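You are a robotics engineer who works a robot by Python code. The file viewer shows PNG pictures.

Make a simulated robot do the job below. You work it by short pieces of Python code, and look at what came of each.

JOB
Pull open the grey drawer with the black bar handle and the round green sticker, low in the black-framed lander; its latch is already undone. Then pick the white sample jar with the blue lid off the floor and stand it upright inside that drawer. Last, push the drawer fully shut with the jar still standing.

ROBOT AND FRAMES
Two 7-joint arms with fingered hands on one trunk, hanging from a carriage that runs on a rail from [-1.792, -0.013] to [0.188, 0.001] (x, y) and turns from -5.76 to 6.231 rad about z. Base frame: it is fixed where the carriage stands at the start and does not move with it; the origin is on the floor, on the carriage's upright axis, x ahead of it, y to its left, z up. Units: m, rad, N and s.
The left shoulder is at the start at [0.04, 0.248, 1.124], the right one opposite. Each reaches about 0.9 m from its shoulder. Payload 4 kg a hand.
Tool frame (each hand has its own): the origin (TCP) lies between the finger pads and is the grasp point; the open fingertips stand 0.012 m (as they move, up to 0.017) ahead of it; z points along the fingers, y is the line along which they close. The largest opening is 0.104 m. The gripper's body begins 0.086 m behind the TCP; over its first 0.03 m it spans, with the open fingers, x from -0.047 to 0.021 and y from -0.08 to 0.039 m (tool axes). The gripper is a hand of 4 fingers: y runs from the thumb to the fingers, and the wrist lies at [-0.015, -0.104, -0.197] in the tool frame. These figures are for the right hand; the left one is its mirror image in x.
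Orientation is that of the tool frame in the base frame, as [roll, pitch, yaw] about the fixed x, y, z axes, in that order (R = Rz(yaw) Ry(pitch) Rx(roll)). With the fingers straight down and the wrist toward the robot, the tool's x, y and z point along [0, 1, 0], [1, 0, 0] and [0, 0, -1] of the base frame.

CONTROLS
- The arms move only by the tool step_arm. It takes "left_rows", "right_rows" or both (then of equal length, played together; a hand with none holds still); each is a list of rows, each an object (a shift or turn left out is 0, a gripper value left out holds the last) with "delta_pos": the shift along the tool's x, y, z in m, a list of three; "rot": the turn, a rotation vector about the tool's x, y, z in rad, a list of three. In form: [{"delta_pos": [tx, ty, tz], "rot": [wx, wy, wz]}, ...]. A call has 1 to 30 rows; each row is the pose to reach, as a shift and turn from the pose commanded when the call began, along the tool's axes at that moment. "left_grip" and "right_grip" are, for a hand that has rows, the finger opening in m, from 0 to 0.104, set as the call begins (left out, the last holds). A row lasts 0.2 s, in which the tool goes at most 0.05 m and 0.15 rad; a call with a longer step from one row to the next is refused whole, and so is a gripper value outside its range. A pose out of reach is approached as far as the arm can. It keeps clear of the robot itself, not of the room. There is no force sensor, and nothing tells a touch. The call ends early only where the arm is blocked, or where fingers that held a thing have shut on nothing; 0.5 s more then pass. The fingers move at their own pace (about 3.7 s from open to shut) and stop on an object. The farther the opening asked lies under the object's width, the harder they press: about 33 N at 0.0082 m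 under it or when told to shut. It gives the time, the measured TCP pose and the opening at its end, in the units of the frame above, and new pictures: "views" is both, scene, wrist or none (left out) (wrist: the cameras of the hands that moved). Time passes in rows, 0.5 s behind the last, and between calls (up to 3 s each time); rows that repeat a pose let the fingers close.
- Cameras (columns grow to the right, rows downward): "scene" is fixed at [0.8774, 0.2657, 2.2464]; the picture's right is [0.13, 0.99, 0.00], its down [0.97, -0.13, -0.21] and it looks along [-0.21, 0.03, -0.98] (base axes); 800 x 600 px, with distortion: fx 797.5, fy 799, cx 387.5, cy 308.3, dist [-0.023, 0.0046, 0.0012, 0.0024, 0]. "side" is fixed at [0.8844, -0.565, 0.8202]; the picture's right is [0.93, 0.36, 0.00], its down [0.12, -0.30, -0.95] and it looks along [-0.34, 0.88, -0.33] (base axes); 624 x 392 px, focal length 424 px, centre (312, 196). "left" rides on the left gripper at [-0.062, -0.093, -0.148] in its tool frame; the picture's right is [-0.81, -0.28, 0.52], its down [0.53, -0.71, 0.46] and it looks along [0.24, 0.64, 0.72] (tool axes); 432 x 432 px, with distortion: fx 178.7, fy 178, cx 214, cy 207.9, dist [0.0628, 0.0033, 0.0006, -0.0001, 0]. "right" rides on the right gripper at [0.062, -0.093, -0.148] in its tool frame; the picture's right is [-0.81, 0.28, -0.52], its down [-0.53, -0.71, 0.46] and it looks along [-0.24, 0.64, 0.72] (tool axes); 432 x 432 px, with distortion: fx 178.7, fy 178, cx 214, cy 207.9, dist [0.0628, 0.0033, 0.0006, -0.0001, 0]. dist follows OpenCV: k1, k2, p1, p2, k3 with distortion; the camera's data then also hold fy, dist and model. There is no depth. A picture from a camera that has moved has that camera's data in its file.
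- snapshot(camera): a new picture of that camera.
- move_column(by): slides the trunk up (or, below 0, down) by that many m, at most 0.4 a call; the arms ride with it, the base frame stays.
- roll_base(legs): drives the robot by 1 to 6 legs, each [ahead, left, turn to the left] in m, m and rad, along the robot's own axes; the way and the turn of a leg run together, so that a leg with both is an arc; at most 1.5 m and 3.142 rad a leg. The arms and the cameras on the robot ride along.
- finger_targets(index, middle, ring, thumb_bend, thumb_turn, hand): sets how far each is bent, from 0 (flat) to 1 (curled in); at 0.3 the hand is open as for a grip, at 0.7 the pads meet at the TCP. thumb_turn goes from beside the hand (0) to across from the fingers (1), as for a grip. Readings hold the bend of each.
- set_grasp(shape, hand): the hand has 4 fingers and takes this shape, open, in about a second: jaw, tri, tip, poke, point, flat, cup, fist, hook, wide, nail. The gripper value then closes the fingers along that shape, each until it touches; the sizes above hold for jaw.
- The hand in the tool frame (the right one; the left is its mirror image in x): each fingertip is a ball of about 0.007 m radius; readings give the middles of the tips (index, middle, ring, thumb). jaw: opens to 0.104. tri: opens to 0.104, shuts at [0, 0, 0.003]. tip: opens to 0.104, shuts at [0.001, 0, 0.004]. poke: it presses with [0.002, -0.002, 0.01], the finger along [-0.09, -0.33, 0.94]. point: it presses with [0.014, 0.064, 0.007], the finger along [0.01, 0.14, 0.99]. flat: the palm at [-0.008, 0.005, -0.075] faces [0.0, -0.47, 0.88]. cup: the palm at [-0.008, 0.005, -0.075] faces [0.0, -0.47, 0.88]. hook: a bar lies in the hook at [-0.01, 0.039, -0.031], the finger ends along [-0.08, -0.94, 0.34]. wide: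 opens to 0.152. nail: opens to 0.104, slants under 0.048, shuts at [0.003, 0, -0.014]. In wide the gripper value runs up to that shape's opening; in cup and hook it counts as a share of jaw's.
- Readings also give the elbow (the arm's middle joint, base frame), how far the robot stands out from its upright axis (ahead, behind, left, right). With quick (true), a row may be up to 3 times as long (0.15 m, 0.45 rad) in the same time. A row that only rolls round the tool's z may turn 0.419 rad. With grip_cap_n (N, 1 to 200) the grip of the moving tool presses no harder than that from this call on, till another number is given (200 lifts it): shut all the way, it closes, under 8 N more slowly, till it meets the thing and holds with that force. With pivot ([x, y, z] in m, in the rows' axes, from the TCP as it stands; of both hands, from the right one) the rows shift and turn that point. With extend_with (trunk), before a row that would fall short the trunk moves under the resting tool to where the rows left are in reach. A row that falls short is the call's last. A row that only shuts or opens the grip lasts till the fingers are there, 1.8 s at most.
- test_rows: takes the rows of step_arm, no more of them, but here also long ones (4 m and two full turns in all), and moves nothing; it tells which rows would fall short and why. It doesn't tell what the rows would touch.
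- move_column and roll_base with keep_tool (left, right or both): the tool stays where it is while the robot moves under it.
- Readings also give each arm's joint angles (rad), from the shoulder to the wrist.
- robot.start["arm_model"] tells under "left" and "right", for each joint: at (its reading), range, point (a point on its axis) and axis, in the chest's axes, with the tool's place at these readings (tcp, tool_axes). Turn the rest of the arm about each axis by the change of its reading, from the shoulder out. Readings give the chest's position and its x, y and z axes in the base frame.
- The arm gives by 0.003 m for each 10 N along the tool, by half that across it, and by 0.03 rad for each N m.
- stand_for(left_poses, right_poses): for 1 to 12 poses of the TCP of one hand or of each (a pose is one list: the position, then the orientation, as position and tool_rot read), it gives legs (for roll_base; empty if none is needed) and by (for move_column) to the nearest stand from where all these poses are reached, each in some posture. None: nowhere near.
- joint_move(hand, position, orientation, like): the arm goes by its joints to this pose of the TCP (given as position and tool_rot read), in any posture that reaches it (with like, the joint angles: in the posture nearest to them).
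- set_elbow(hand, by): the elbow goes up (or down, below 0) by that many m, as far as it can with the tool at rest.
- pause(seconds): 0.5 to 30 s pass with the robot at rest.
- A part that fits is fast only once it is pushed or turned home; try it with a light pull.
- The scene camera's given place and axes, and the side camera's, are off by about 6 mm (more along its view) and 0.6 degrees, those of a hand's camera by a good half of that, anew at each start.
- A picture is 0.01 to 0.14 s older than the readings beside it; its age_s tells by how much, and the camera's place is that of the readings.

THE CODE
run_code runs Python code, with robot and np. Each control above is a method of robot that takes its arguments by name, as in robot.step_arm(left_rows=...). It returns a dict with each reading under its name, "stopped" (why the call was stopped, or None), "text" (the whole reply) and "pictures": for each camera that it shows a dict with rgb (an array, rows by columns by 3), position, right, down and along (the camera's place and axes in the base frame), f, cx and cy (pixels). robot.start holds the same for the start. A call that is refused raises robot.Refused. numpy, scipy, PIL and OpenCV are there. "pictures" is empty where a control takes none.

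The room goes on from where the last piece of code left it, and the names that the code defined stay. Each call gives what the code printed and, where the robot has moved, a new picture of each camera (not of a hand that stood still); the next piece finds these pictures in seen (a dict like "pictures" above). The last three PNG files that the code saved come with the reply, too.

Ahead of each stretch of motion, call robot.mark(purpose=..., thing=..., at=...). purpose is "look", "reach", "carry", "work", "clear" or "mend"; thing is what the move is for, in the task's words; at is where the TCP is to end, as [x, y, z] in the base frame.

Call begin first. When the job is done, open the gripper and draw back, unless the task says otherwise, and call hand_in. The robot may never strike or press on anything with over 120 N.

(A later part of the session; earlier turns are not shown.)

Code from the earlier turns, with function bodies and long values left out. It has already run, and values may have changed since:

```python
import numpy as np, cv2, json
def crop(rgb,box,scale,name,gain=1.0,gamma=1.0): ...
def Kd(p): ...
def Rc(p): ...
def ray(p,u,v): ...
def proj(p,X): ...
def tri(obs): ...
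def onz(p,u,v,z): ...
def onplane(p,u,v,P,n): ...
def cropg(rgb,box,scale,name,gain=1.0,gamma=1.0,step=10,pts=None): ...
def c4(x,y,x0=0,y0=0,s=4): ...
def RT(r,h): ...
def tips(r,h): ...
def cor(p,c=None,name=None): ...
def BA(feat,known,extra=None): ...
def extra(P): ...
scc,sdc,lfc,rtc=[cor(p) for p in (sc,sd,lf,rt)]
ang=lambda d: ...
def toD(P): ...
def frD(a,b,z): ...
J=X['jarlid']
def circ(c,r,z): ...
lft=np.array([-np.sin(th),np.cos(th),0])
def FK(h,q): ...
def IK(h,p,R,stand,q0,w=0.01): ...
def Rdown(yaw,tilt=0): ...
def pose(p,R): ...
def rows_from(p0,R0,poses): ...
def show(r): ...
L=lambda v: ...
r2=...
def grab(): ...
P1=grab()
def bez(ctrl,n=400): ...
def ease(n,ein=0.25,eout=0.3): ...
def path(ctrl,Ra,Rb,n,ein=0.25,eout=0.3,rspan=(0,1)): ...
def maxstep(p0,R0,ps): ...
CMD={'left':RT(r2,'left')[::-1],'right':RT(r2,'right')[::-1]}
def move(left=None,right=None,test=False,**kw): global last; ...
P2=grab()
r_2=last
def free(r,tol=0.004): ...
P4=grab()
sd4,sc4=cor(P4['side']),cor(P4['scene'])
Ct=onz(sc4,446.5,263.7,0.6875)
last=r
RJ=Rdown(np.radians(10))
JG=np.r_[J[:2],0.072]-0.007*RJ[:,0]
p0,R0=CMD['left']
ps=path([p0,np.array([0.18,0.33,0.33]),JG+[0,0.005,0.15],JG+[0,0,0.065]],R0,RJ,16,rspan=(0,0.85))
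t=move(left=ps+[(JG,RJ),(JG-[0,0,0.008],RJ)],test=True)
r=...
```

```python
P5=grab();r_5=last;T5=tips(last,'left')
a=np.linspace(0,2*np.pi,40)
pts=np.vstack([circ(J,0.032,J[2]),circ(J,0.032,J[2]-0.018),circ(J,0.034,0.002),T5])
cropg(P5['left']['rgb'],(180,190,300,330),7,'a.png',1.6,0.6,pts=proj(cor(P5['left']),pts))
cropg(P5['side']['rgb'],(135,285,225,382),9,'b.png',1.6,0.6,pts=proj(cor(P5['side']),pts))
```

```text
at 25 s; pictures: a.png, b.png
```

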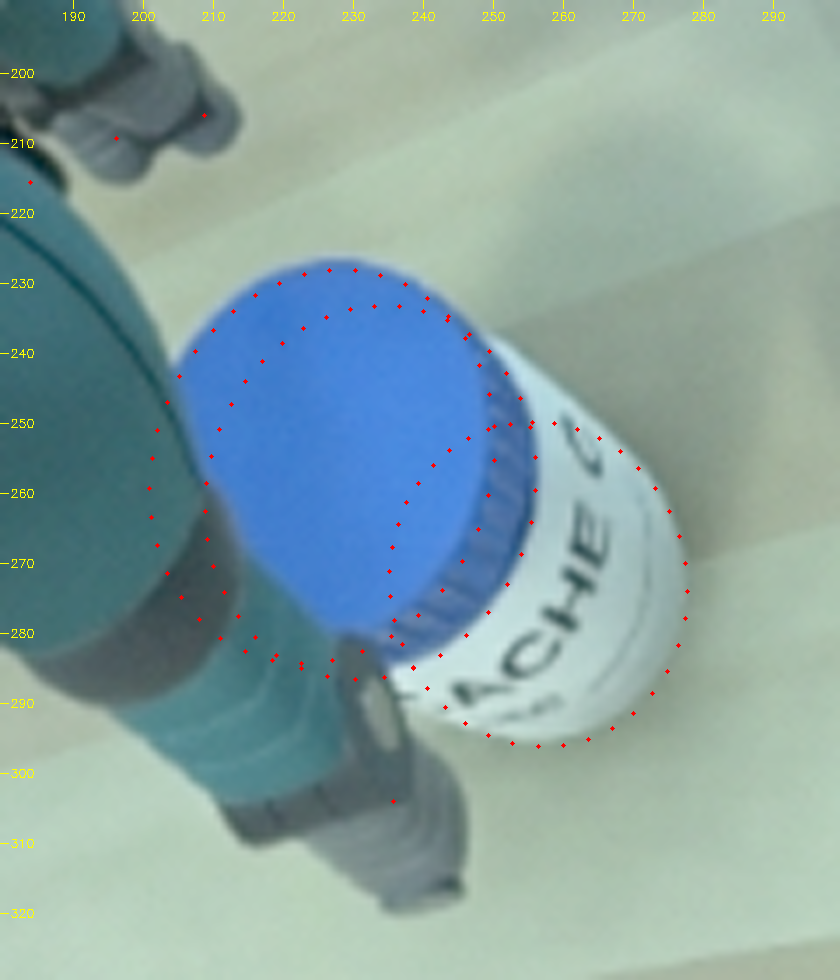

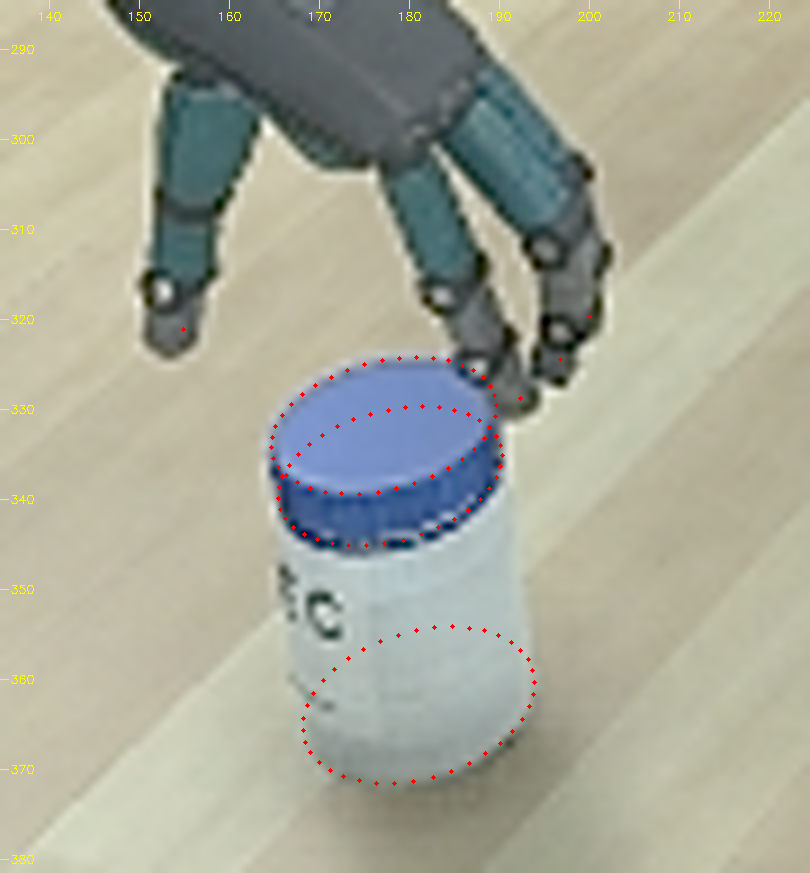

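```python
JG=np.r_[J[:2],0.073]-0.007*RJ[:,0]+0.001*RJ[:,1]
p0,R0=CMD['left']
r=move(left=path([p0,JG],R0,RJ,5,ein=0.2,eout=0.5))
if r['stopped'] is None:
    r=move(left=[(JG,RJ)],left_grip=0.0,grip_cap_n=20)
    print(r['left_bend'],r['left_fingertips'],tips(r,'left')-np.r_[J[:2],0])
```

```text
left err D [ 0.0002  0.0003 -0.0005] rot err [0.0006 0.005  0.0023]
stopped None t 26.3
left [0.213  0.1825 0.0725] D [-0.5838  0.1352  0.0725] [-3.141, -0.005, 1.743] w 0.0977 q [-0.374, 0.017, -0.335, 0.869, -0.291, 0.129, 0.059] elbD [-0.8011  0.2682  0.5901]
right [0.5294 0.2668 0.5583] D [-0.2819  0.0084  0.5583] [2.625, 0.003, 2.232] w 0.0125 q [0.099, 0.353, -0.937, 2.143, -0.703, -1.293, 1.058] elbD [-0.6355 -0.3083  0.5917]
[0.1578, 0.0022, 0.698] [0.1585, 0.002, 0.9031] [0.7653, 0.6437, 0.0006] [-0.025, 0.738] [0.49, 0.128, 0.311, 0.41]
>> left joints allow a turn about the tool's z of: [2.094, -0.175]
left err D [-0.0002 -0.0002 -0.0011] rot err [0.0016 0.005  0.0023]
stopped None t 28.6
left [0.213  0.1819 0.0719] D [-0.5842  0.1348  0.0719] [-3.14, -0.005, 1.743] w 0.0631 q [-0.375, 0.017, -0.335, 0.871, -0.293, 0.126, 0.059] elbD [-0.8011  0.2682  0.5901]
right [0.5294 0.2667 0.5583] D [-0.282   0.0084  0.5583] [2.625, 0.003, 2.232] w 0.0125 q [0.099, 0.353, -0.937, 2.143, -0.703, -1.293, 1.058] elbD [-0.6355 -0.3083  0.5917]
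[0.1579, 0.0022, 0.698] [0.1584, 0.002, 0.9031] [0.7653, 0.6437, 0.0005] [-0.025, 0.738] [0.49, 0.129, 0.311, 0.41]
>> left joints allow a turn about the tool's z of: [2.094, -0.175]
[0.42, 0.44, 0.46, 0.53, 0.99] [[-0.0064, 0.0412, 0.0064], [0.0126, 0.0409, 0.0039], [0.0272, 0.0381, -0.0002], [-0.0015, -0.0336, 0.0035]] [[ 0.0438 -0.0062  0.0654]
 [ 0.0403  0.0124  0.068 ]
 [ 0.035   0.0263  0.0722]
 [-0.0307 -0.0142  0.0684]]
at 29 s; pictures: scene, left, side
```

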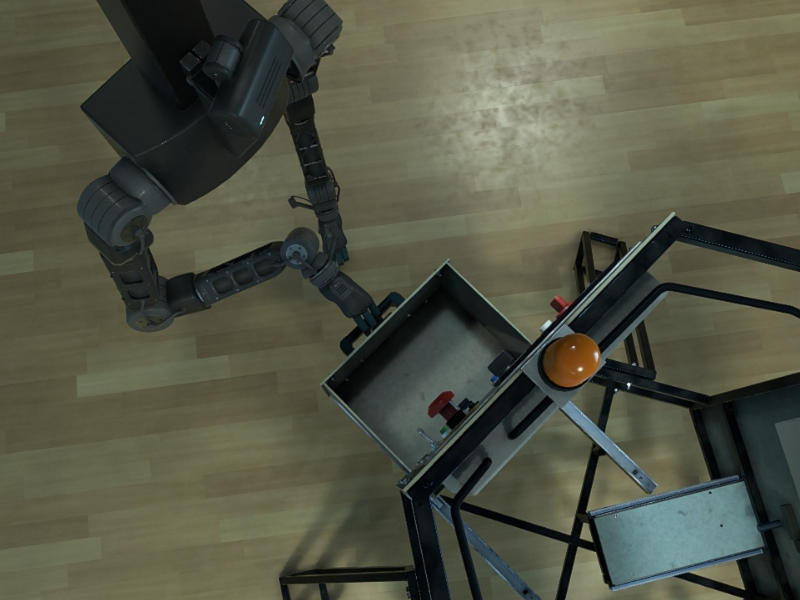

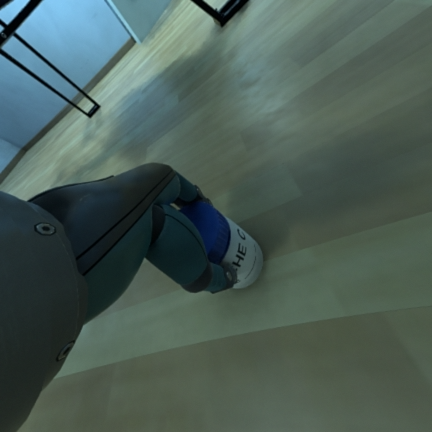

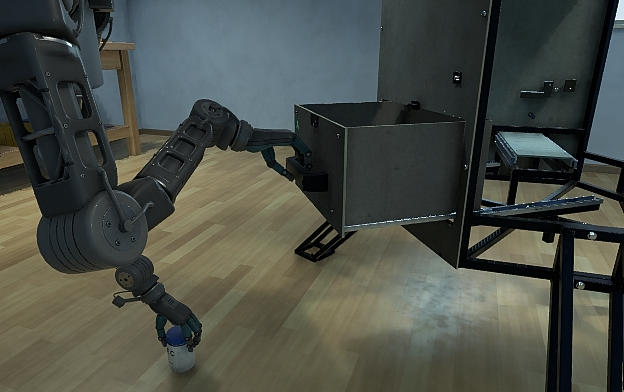

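```python
P6=grab();r_6=last
PL=frD(-0.115,0.0,0.565)
robot.mark(purpose='carry',thing='white sample jar with the blue lid',at=L(PL))
r=robot.move_column(by=0.16,keep_tool='right');last=r
show(r);print([l for l in r['text'].split('\n') if 'reach' in l],r['right_fingertips'],r['left_fingertips'])
s=robot.snapshot(camera='left');pl=dict(s['pictures']['left'],name='left')
R6,p6=RT(r_6,'left');R7,p7=RT(r,'left')
J2=J+0.003*RJ[:,1]
jm=np.vstack([circ(J2,0.032,J[2]),circ(J2,0.032,J[2]-0.018),circ(J2,0.034,0.002)])
jt=(jm-p6)@R6
cropg(P6['left']['rgb'],(160,175,290,305),7,'a.png',2.2,0.55,pts=proj(cor(P6['left']),jm))
cropg(pl['rgb'],(160,175,290,305),7,'b.png',2.2,0.55,pts=proj(cor(pl),jt@R7.T+p7))
cropg(P6['side']['rgb'],(135,285,225,382),9,'c.png',1.6,0.6,pts=proj(cor(P6['side']),jm))
```

```text
stopped None t 31.7
left [0.2128 0.1823 0.2324] D [-0.5841  0.1352  0.2324] [-3.14, -0.005, 1.743] w 0.0635 q [-0.372, 0.023, -0.347, 0.867, -0.241, 0.126, 0.021] elbD [-0.8004  0.271   0.7489]
right [0.5307 0.2676 0.5578] D [-0.2804  0.0083  0.5578] [2.625, 0.0, 2.236] w 0.0125 q [0.049, 0.333, -1.002, 1.709, -0.942, -1.031, 1.459] elbD [-0.6531 -0.3012  0.7485]
[0.1579, 0.0022, 0.698] [0.1575, 0.0015, 1.0633] [0.7653, 0.6436, 0.0005] [-0.185, 0.578] [0.49, 0.128, 0.313, 0.405]
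[] [[0.0054, 0.0132, 0.0035], [-0.0121, 0.013, 0.0044], [-0.0291, 0.0155, 0.0008], [-0.0004, -0.0166, 0.0012]] [[-0.0064, 0.0412, 0.0064], [0.0103, 0.0419, 0.0051], [0.0272, 0.0381, -0.0002], [0.0004, -0.0326, 0.0035]]
at 32 s; pictures: scene, left, side, a.png, b.png, c.png
```

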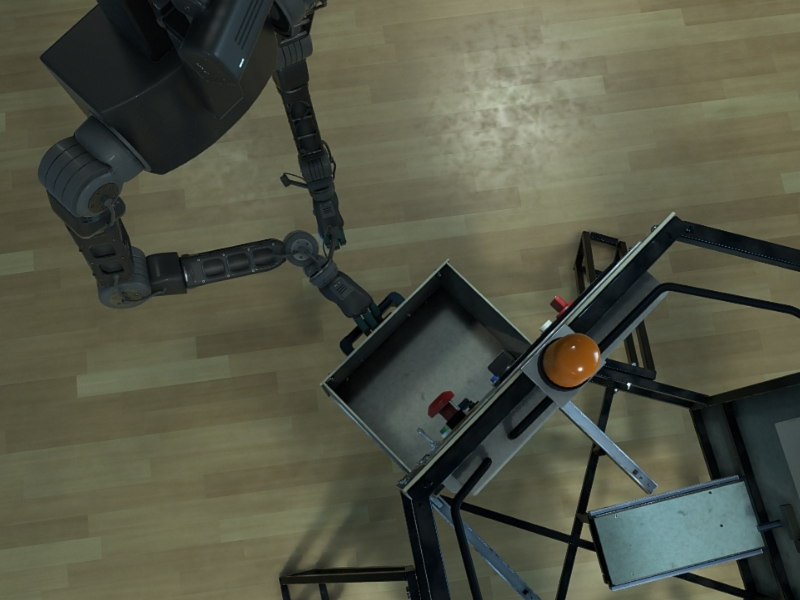

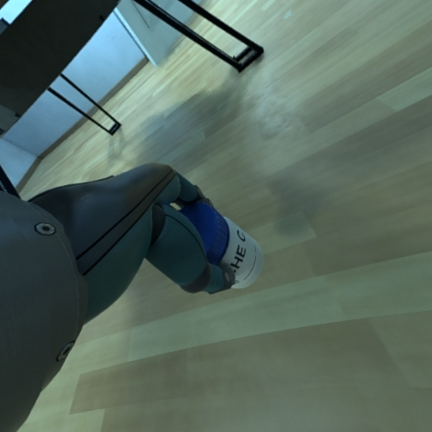

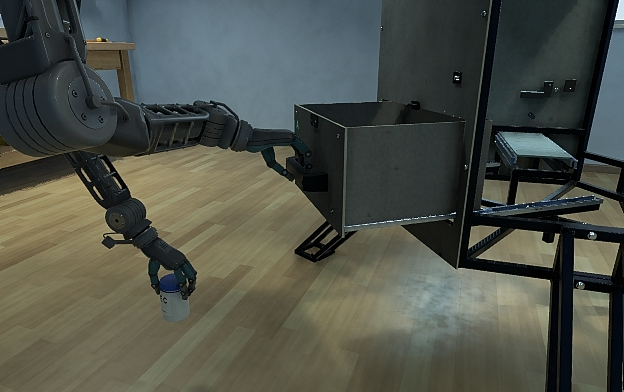

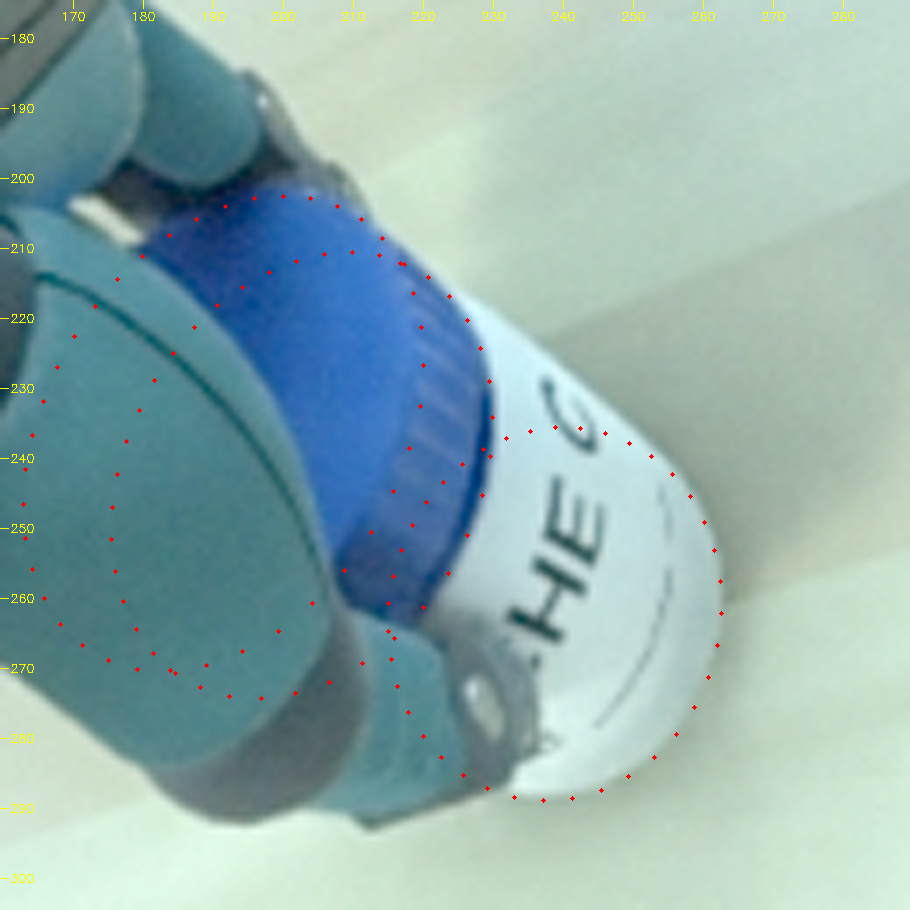

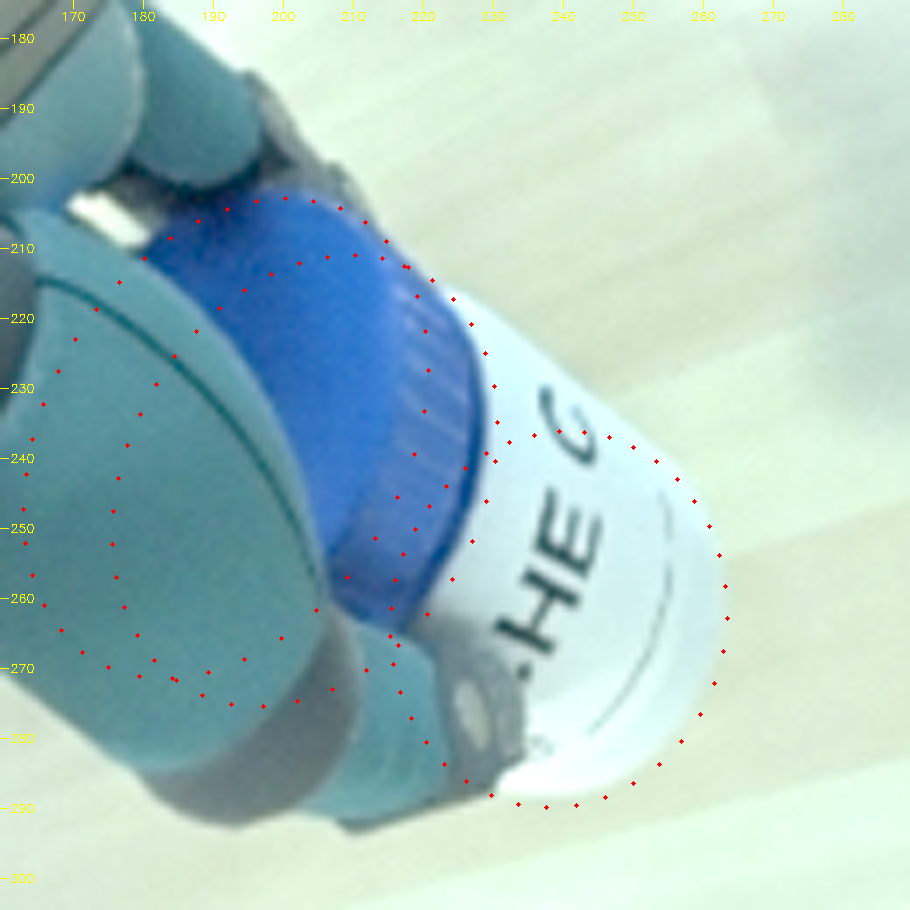

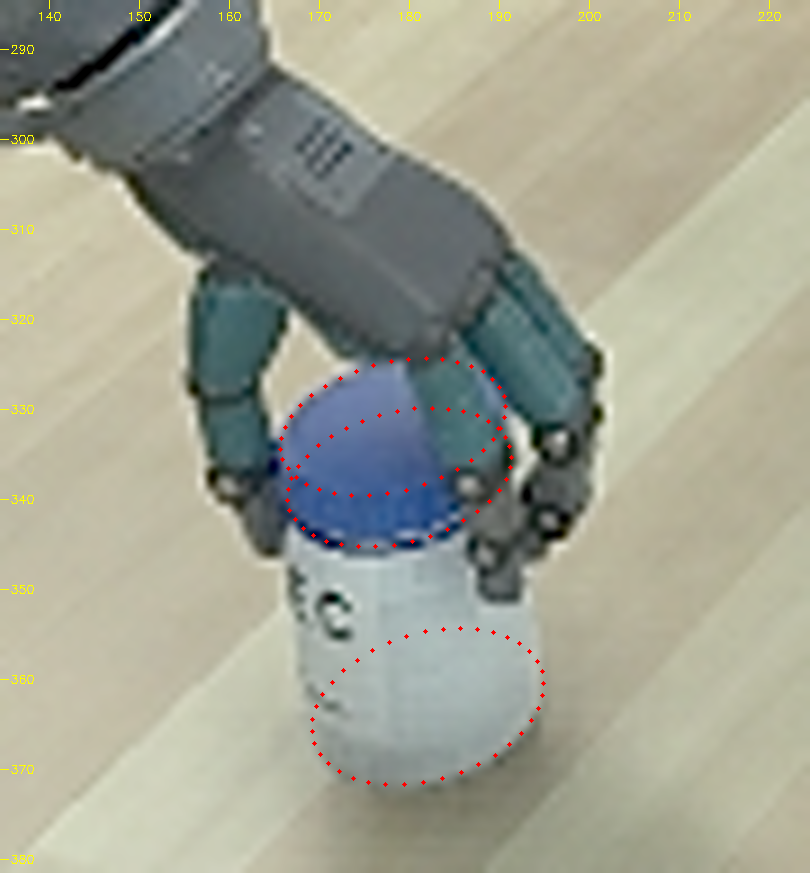

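```python
CMD['left']=RT(last,'left')[::-1];CMD['right']=RT(last,'right')[::-1]
RP=Rdown(np.radians(-20))
p0,R0=CMD['left']
OV=frD(-0.118,0.02,0.755);PL=frD(-0.118,0.02,0.565)
ps=path([p0,frD(-0.52,0.23,0.36),frD(-0.38,0.26,0.62),frD(-0.335,0.215,0.825),frD(-0.19,0.09,0.83),frD(-0.118,0.02,0.81),OV],R0,RP,30,ein=0.15,eout=0.25,rspan=(0.15,0.9))
print(maxstep(p0,R0,ps))
def boxd(P,lo,hi): P=np.atleast_2d(P);return np.linalg.norm(np.maximum(0,np.maximum(np.array(lo)-P,P-np.array(hi))),axis=1).min()
hand=np.array([[x,y,z] for x in(-0.024,0.047) for y in(-0.055,0.058) for z in(-0.09,0.012)]+[[-0.08,-0.1,-0.148],[-0.06,-0.075,-0.13]])
q=np.array(last['left_joint angles'])
for p,R in ps[::2]+[(PL,RP)]:
    W=toD(np.vstack([jt,hand])@R.T+p)
    q,e,pp=IK('left',p,R,(0.158,0.699,1.063),q)
    print(toD(p),'drawer %.3f'%boxd(W,(-0.24,-0.175,0.47),(0,0.19,0.689)),'rhand %.3f'%boxd(W,(-0.55,-0.1,0.53),(-0.24,0.095,0.74)),'amax %.3f'%W[:,0].max(),np.round(q,1),toD(pp[3]))
t=move(left=ps,test=True);print(t['text'])
t2=move(left=ps[1::2]+[(PL,RP),(PL-[0,0,0.015],RP)],test=True);print(t2['text'])
```

```text
(np.float64(0.03793342713612579), 0.02740315313843522)
[-0.5808  0.14    0.239 ] drawer 0.302 rhand 0.201 amax -0.508 [-0.4  0.1 -0.4  0.9 -0.2  0.1  0. ] [-0.8053  0.2774  0.7516]
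[-0.5642  0.1619  0.2718] drawer 0.273 rhand 0.169 amax -0.491 [-0.4  0.2 -0.4  1.2 -0.2 -0.   0.1] [-0.8242  0.317   0.7611]
[-0.5347  0.193   0.3295] drawer 0.228 rhand 0.121 amax -0.461 [-0.5  0.4 -0.5  1.5 -0.  -0.2  0.1] [-0.835   0.3745  0.7796]
[-0.502   0.2177  0.3934] drawer 0.192 rhand 0.086 amax -0.428 [-0.5  0.6 -0.5  1.7  0.1 -0.4  0.1] [-0.8239  0.4327  0.8023]
[-0.4686  0.234   0.4595] drawer 0.163 rhand 0.087 amax -0.394 [-0.4  0.8 -0.5  1.9  0.3 -0.5  0.1] [-0.7995  0.4814  0.8282]
[-0.4356  0.2428  0.5272] drawer 0.133 rhand 0.094 amax -0.361 [-0.4  0.9 -0.5  2.1  0.4 -0.6  0.1] [-0.7698  0.5175  0.8548]
[-0.4045  0.245   0.5963] drawer 0.105 rhand 0.094 amax -0.330 [-0.3  1.  -0.5  2.2  0.6 -0.8  0.1] [-0.7392  0.5411  0.8785]
[-0.3767  0.2413  0.6668] drawer 0.078 rhand 0.089 amax -0.302 [-0.1  1.1 -0.4  2.3  0.8 -0.9  0. ] [-0.7094  0.5526  0.8936]
[-0.35    0.2284  0.7366] drawer 0.059 rhand 0.075 amax -0.276 [ 0.1  1.  -0.4  2.3  1.  -1.1  0. ] [-0.6718  0.5484  0.8909]
[-0.3146  0.1983  0.7956] drawer 0.051 rhand 0.062 amax -0.241 [ 0.4  0.9 -0.5  2.3  1.1 -1.3  0. ] [-0.6086  0.5195  0.8735]
[-0.2619  0.1519  0.8225] drawer 0.063 rhand 0.028 amax -0.189 [ 0.6  0.7 -0.6  2.1  1.  -1.4 -0. ] [-0.5378  0.4685  0.8652]
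[-0.2053  0.1016  0.825 ] drawer 0.066 rhand 0.017 amax -0.134 [ 0.8  0.5 -0.7  1.8  1.  -1.4 -0.1] [-0.4855  0.4139  0.8714]
[-0.1546  0.0548  0.8156] drawer 0.057 rhand 0.059 amax -0.084 [ 0.9  0.3 -0.8  1.5  1.  -1.4 -0.2] [-0.4504  0.3617  0.8852]
[-0.1248  0.0266  0.7896] drawer 0.030 rhand 0.076 amax -0.054 [ 0.9  0.2 -0.8  1.3  1.  -1.3 -0.3] [-0.438   0.3285  0.8904]
[-0.1182  0.0202  0.7621] drawer 0.003 rhand 0.073 amax -0.047 [ 0.9  0.2 -0.8  1.3  1.  -1.2 -0.3] [-0.4401  0.3196  0.8848]
[-0.118  0.02   0.565] drawer 0.000 rhand 0.001 amax -0.047 [ 0.8  0.  -0.9  0.8  1.  -0.9 -0.7] [-0.4659  0.2732  0.8461]
every row is in reach
left fingertips at the last pose, as now bent (base frame): [[0.687, 0.359, 0.75], [0.694, 0.373, 0.751], [0.696, 0.391, 0.756], [0.62, 0.39, 0.753]]
every row is in reach
left fingertips at the last pose, as now bent (base frame): [[0.688, 0.358, 0.545], [0.694, 0.372, 0.546], [0.696, 0.39, 0.551], [0.621, 0.389, 0.548]]
at 32 s; pictures: scene, side
```

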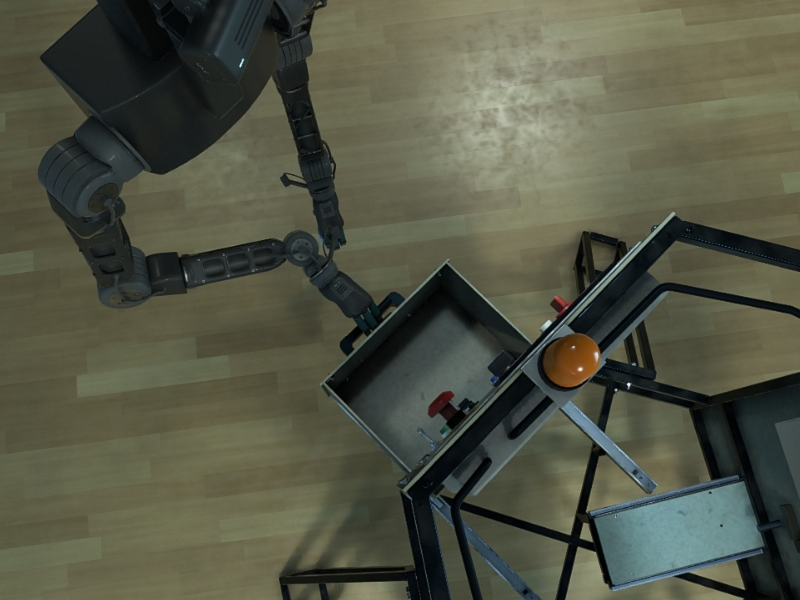

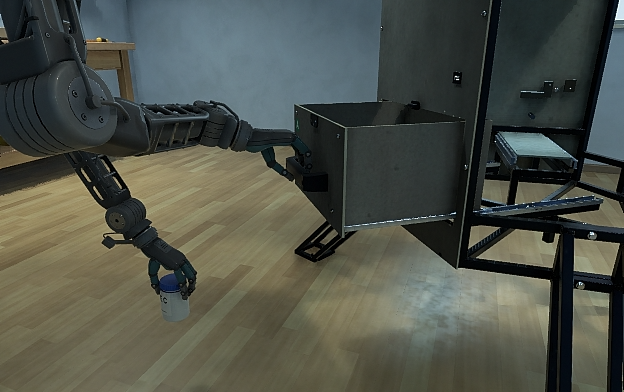

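```python
robot.mark(purpose='carry',thing='white sample jar with the blue lid',at=L(PL))
r=move(left=ps);print(r['left_fingertips'])
```

```text
left err D [0.0008 0.0019 0.0009] rot err [-0.0046 -0.001  -0.0033]
stopped None t 38.9
left [0.6515 0.3782 0.7559] D [-0.1172  0.0219  0.7559] [3.137, 0.001, 1.225] w 0.0628 q [0.937, 0.199, -0.873, 1.278, 0.986, -1.192, -0.307] elbD [-0.4364  0.3278  0.8892]
right [0.5303 0.2679 0.5578] D [-0.2805  0.0088  0.5578] [2.625, -0.002, 2.237] w 0.0126 q [0.049, 0.333, -1.002, 1.707, -0.942, -1.03, 1.459] elbD [-0.6531 -0.3012  0.7485]
[0.1579, 0.0022, 0.698] [0.1574, 0.0016, 1.0636] [0.7653, 0.6437, 0.0005] [-0.185, 0.578] [0.685, 0.094, 0.371, 0.405]
>> left joints allow a turn about the tool's z of: [0.873, -2.443]
[[-0.0058, 0.0414, 0.0062], [0.0108, 0.0409, 0.0044], [0.0272, 0.0381, -0.0002], [-0.001, -0.0331, 0.0028]]
at 39 s; pictures: scene, left, side
```

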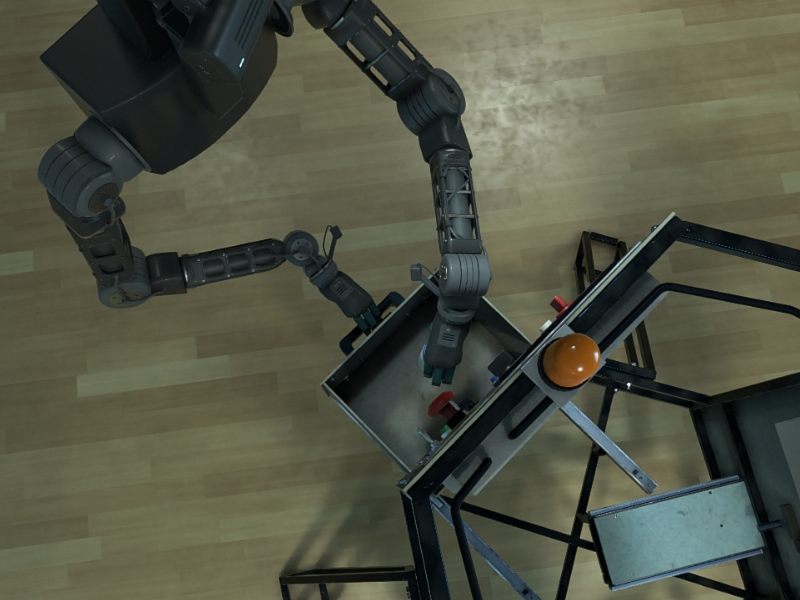

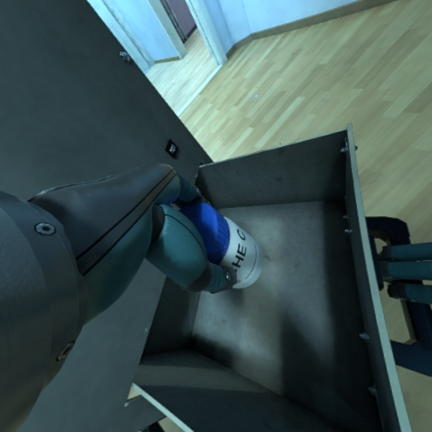

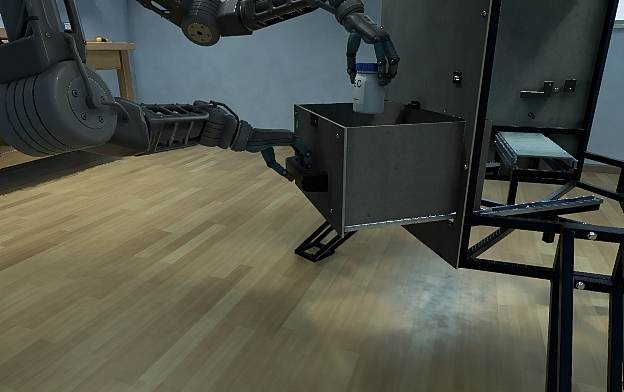

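```python
P8=grab();r_8=last;R8,p8=RT(last,'left')
l8=cor(P8['left'])
def line(A,B,n=15): return np.linspace(A,B,n)
def dmodel(z,o=0.239,br=-0.163,bl=0.178):
    a0,a1=0.005-o,0.309-o
    return np.vstack([line(frD(a0,br,z),frD(a1,br,z)),line(frD(a1,br,z),frD(a1,bl,z)),line(frD(a0,bl,z),frD(a1,bl,z)),line(frD(a0,br,z),frD(a0,bl,z))])
cropg(P8['left']['rgb'],(120,110,432,432),3,'a.png',2.5,0.6,step=20,pts=proj(l8,np.vstack([dmodel(0.493),dmodel(0.688),jt@R8.T+p8])))
cropg(P8['left']['rgb'],(180,110,370,300),6,'b.png',2.5,0.6,step=20)
cropg(P8['side']['rgb'],(330,40,420,130),10,'c.png',1.8,0.6,pts=proj(cor(P8['side']),jt@R8.T+p8))
```

```text
at 39 s; pictures: a.png, b.png, c.png
```

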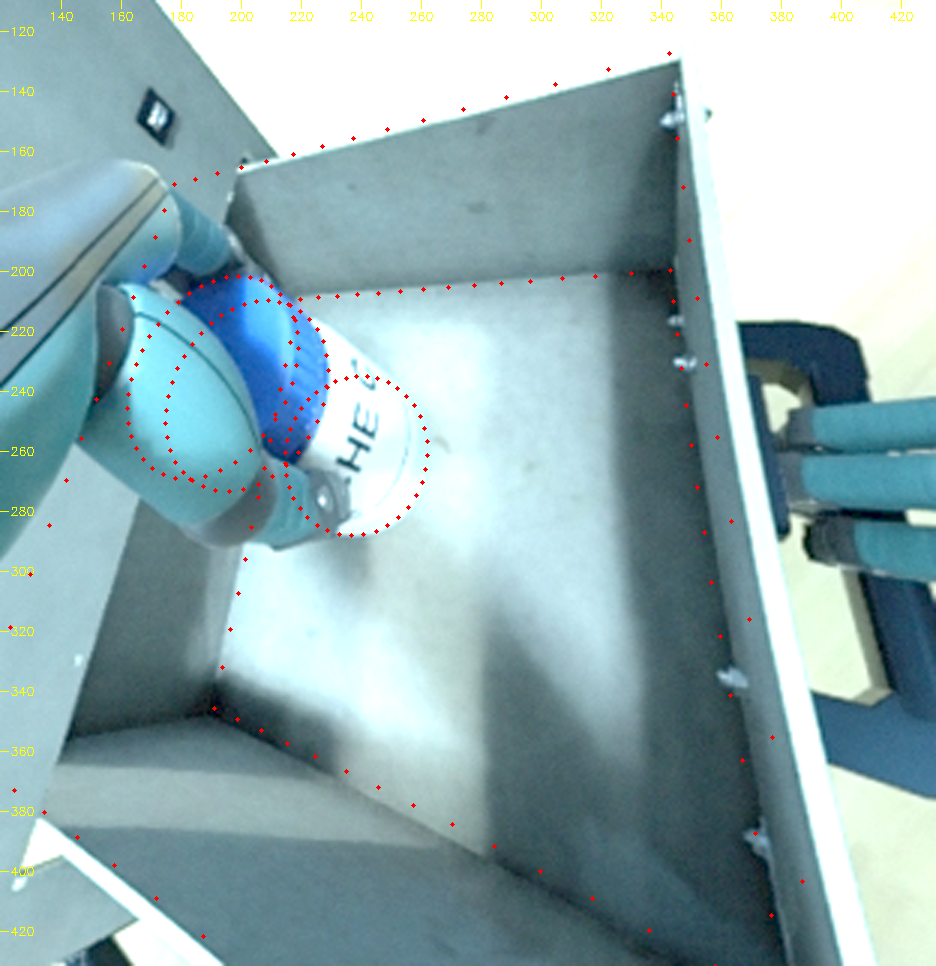

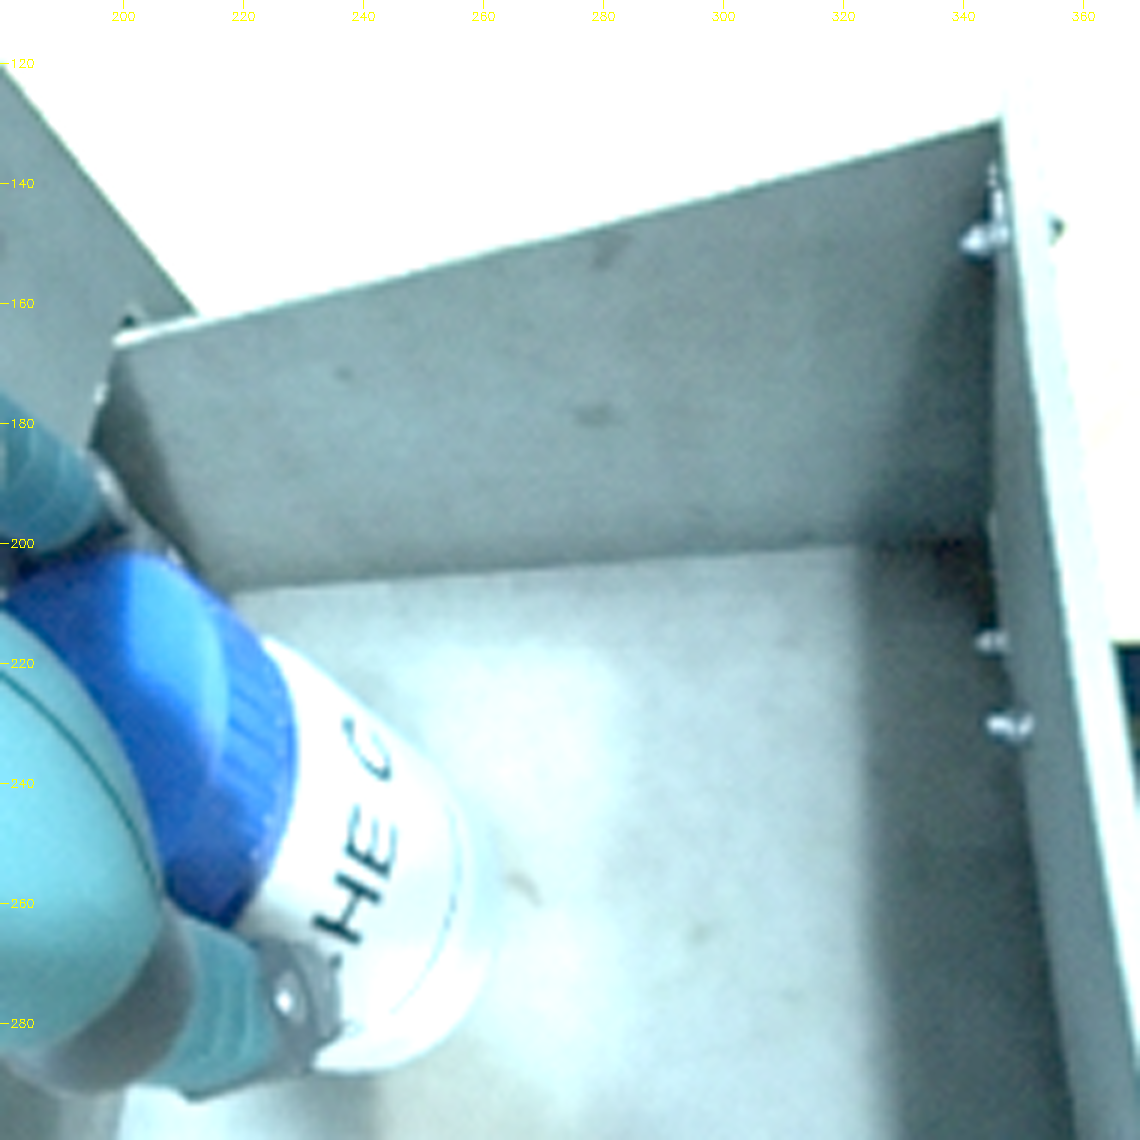

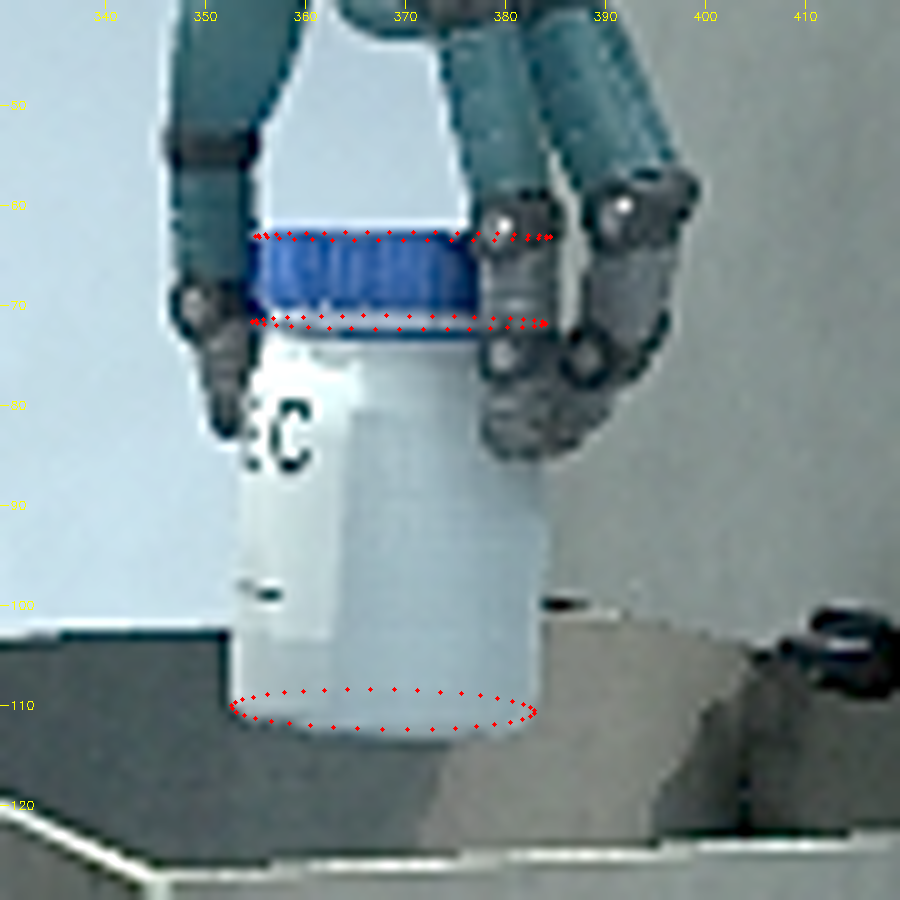

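```python
p0,R0=CMD['left']
r=move(left=path([p0,frD(-0.118,0.02,0.572)],R0,RP,10,ein=0.2,eout=0.5));print(r['left_fingertips'])
```

```text
left err D [-0.0005 -0.0002  0.0021] rot err [-0.0066 -0.001  -0.0023]
stopped None t 41.1
left [0.6517 0.3757 0.5741] D [-0.1185  0.0198  0.5741] [3.135, 0.001, 1.224] w 0.0624 q [0.787, 0.066, -0.904, 0.869, 0.993, -0.852, -0.607] elbD [-0.4644  0.2846  0.846 ]
right [0.5267 0.2667 0.5583] D [-0.2841  0.01    0.5583] [2.625, -0.001, 2.233] w 0.0126 q [0.049, 0.332, -1.002, 1.707, -0.944, -1.031, 1.461] elbD [-0.6544 -0.3016  0.7518]
[0.1578, 0.0022, 0.698] [0.1573, 0.0015, 1.0636] [0.7653, 0.6437, 0.0004] [-0.185, 0.578] [0.684, 0.094, 0.329, 0.404]
>> left joints allow a turn about the tool's z of: [0.349, -1.745]
[[-0.0058, 0.0414, 0.0062], [0.0108, 0.0409, 0.0044], [0.0277, 0.0364, 0.0006], [0.0008, -0.0329, 0.0033]]
at 41 s; pictures: scene, left, side
```

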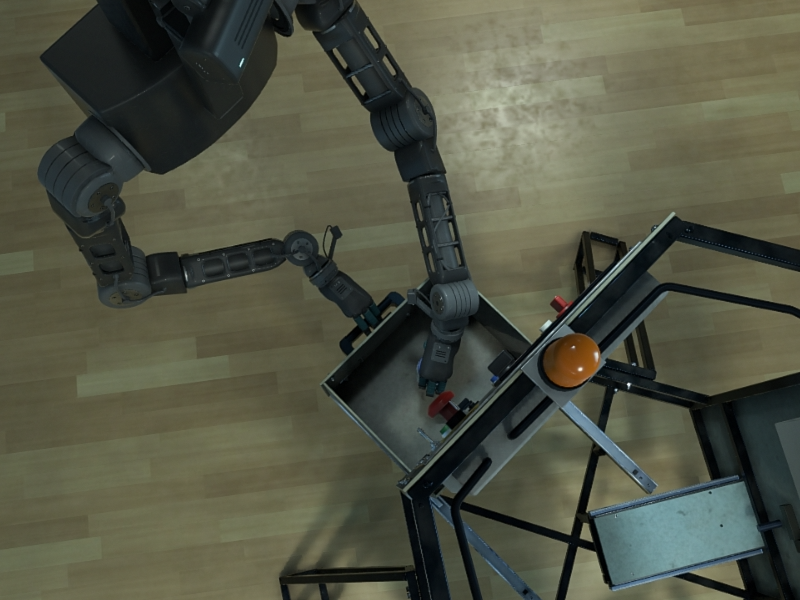

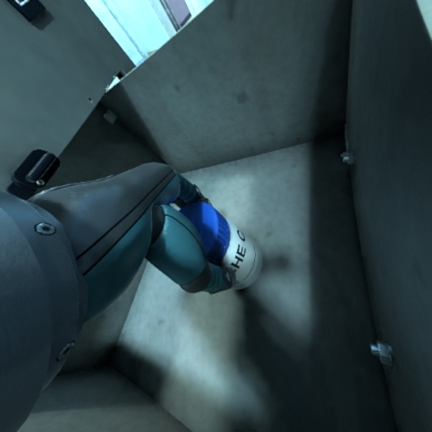

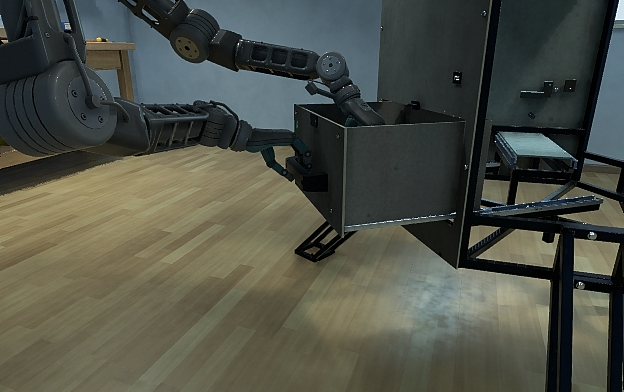

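```python
P9=grab();r_9=last;R9,p9=RT(last,'left');l9=cor(P9['left'])
cropg(P9['left']['rgb'],(80,100,432,432),3,'a.png',2.2,0.55,step=20,pts=proj(l9,np.vstack([dmodel(0.493),jt@R9.T+p9])))
cropg(P9['left']['rgb'],(160,120,360,320),5,'b.png',2.0,0.55,step=20)
A_=P8['side']['rgb'][60:200,270:400];B_=P9['side']['rgb'][60:200,270:400]
cropg(np.hstack([A_,B_]),(0,0,260,140),5,'c.png',2.0,0.6)
print(r_8['chest axes'],r_9['chest axes'])
```

```text
[[0.7653, 0.6437, 0.0005], [-0.6437, 0.7653, 0.0003], [-0.0002, -0.0005, 1.0]] [[0.7653, 0.6437, 0.0004], [-0.6437, 0.7653, 0.0002], [-0.0001, -0.0004, 1.0]]
at 41 s; pictures: a.png, b.png, c.png
```

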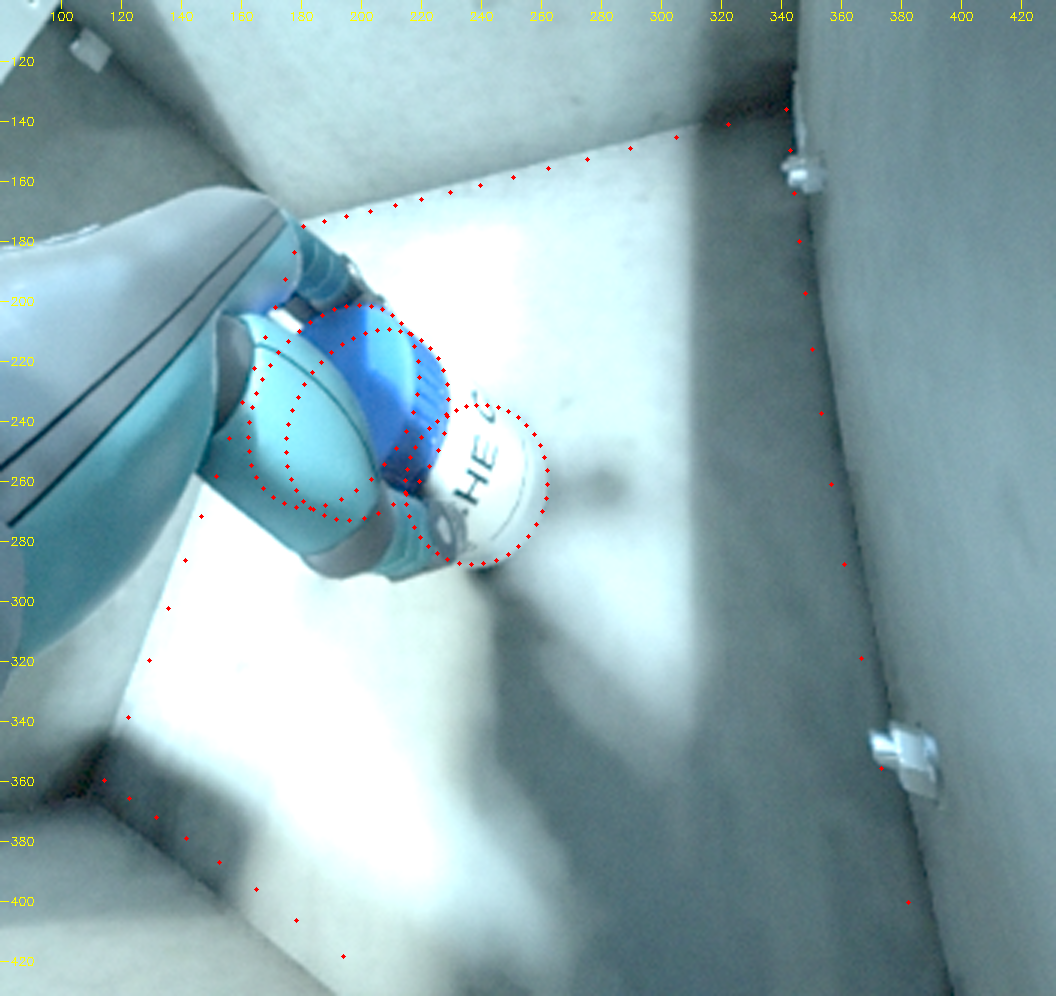

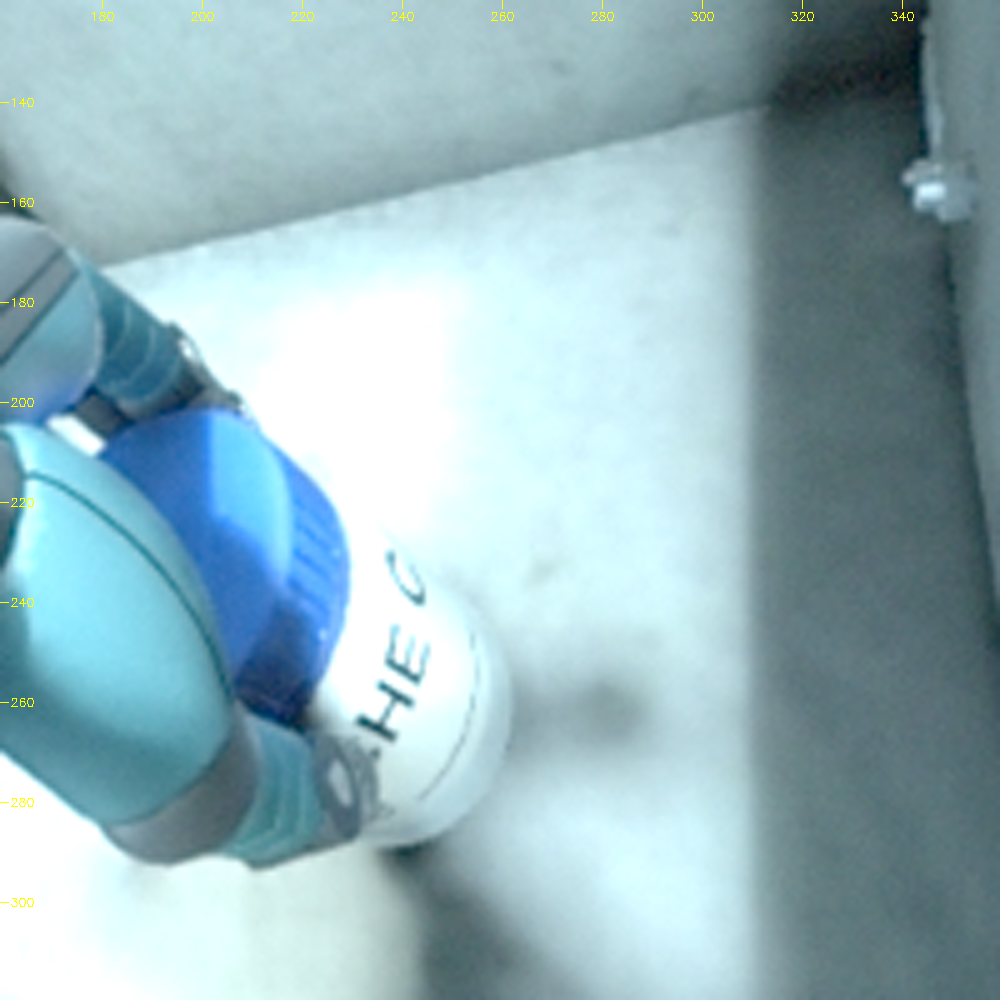

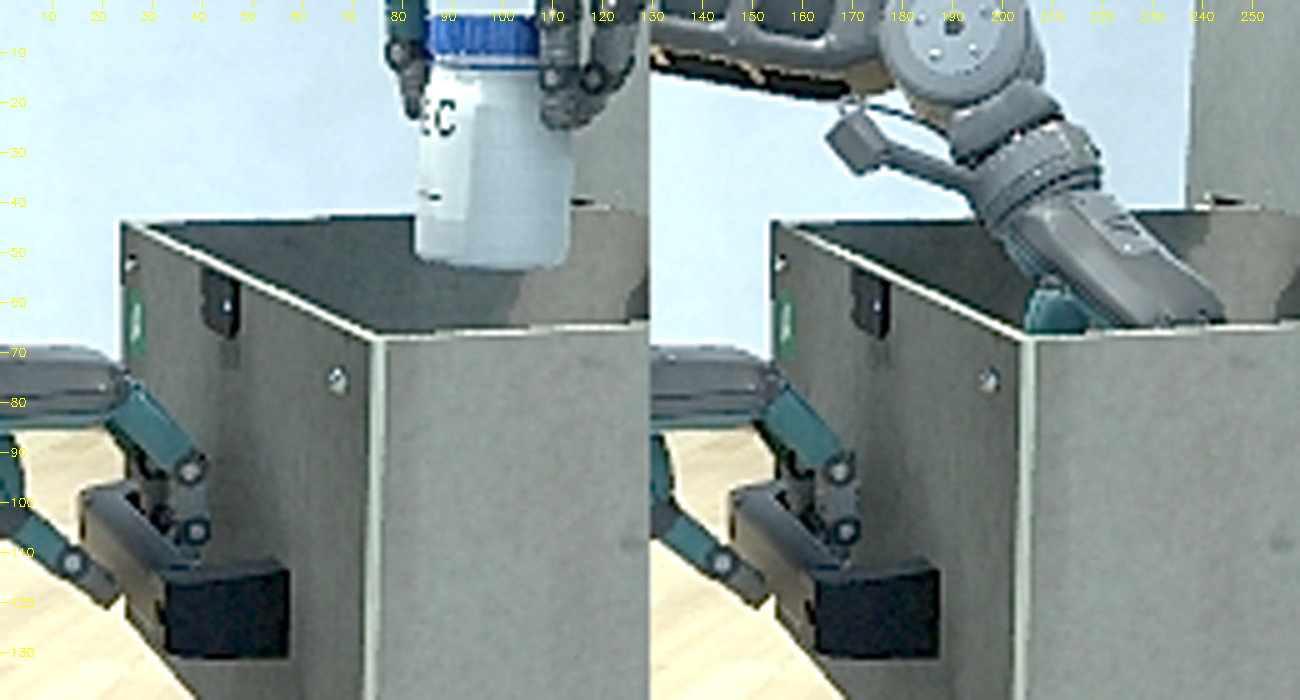

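```python
def fkpos(r,h):
    p,R,_=FK(h,np.array(r[h+'_joint angles']));C=np.array(r['chest axes']).T
    return C@p+np.array(r['chest position'])
for rr in (r_5,r_6,r_8,r_9): print(fkpos(rr,'left'),rr['left_position'])
for o in [[(l8,296,264.8),(l9,268,233.8)],[(l8,296,264.8),(l9,268,233.8),(sc4,406.5,374.7)],[(l9,268,233.8),(sc4,406.5,374.7)],[(l8,266.5,257.3),(sc4,422.5,396.5)],[(l8,191,346.3),(l9,108.5,362)]]:
    Xp,e=tri(o);print(toD(Xp),e)
# right wall/floor edge as intersection of two planes
def plane(p,a,b):
    o,r1=ray(p,*a);_,r2=ray(p,*b);n=np.cross(r1,r2);return o,n/np.linalg.norm(n)
o,n=plane(l8,(219,208.2),(321,200.2))
for uv in[(182,172.5),(309,141.5)]: print(toD(onplane(l9,*uv,o,n)))
```

```text
[0.212  0.1823 0.1367] [0.2122, 0.1823, 0.1353]
[0.2143 0.1817 0.0733] [0.213, 0.1819, 0.0719]
[0.6508 0.3777 0.7564] [0.6515, 0.3782, 0.7559]
[0.6512 0.3749 0.5746] [0.6517, 0.3757, 0.5741]
[-0.1473 -0.0175  0.4962] [0.0001, 0.0001]
[-0.1473 -0.0173  0.4968] [0.0001, 0.0003, 0.0002]
[-0.1474 -0.0172  0.4968] [0.0002, 0.0002]
[-0.0882 -0.0265  0.4996] [0.0004, 0.0004]
[0.0561 0.1739 0.5118] [0.0, 0.0]
[ 0.0598 -0.1628  0.4999]
[-0.1964 -0.1625  0.499 ]
at 41 s; pictures: none, as the robot has not moved
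```

```python
p0,R0=CMD['left']
PL=frD(-0.118,0.02,0.5655)
r=move(left=[(p0+(PL-p0)*u,RP) for u in(0.45,0.8,1.0)]);print(r['left_fingertips'],fkpos(r,'left'))
```

```text
left err D [ 0.0021 -0.0006  0.0064] rot err [-0.0086  0.004  -0.0043]
stopped None t 42.0
left [0.654  0.377  0.5719] D [-0.1159  0.0194  0.5719] [3.133, -0.004, 1.226] w 0.0624 q [0.791, 0.059, -0.902, 0.852, 0.995, -0.843, -0.618] elbD [-0.4644  0.2799  0.848 ]
right [0.5268 0.2668 0.5582] D [-0.284   0.01    0.5582] [2.623, 0.001, 2.23] w 0.0125 q [0.049, 0.333, -1.002, 1.707, -0.944, -1.031, 1.461] elbD [-0.6532 -0.3021  0.7502]
[0.1578, 0.0022, 0.698] [0.1573, 0.0017, 1.0637] [0.7653, 0.6437, 0.0005] [-0.185, 0.578] [0.686, 0.094, 0.327, 0.404]
>> left joints allow a turn about the tool's z of: [0.349, -1.745]
[[-0.0048, 0.0395, 0.0058], [0.0108, 0.0409, 0.0044], [0.0277, 0.0364, 0.0006], [0.0008, -0.0329, 0.0033]] [0.6534 0.3769 0.5737]
at 42 s; pictures: scene, side
```

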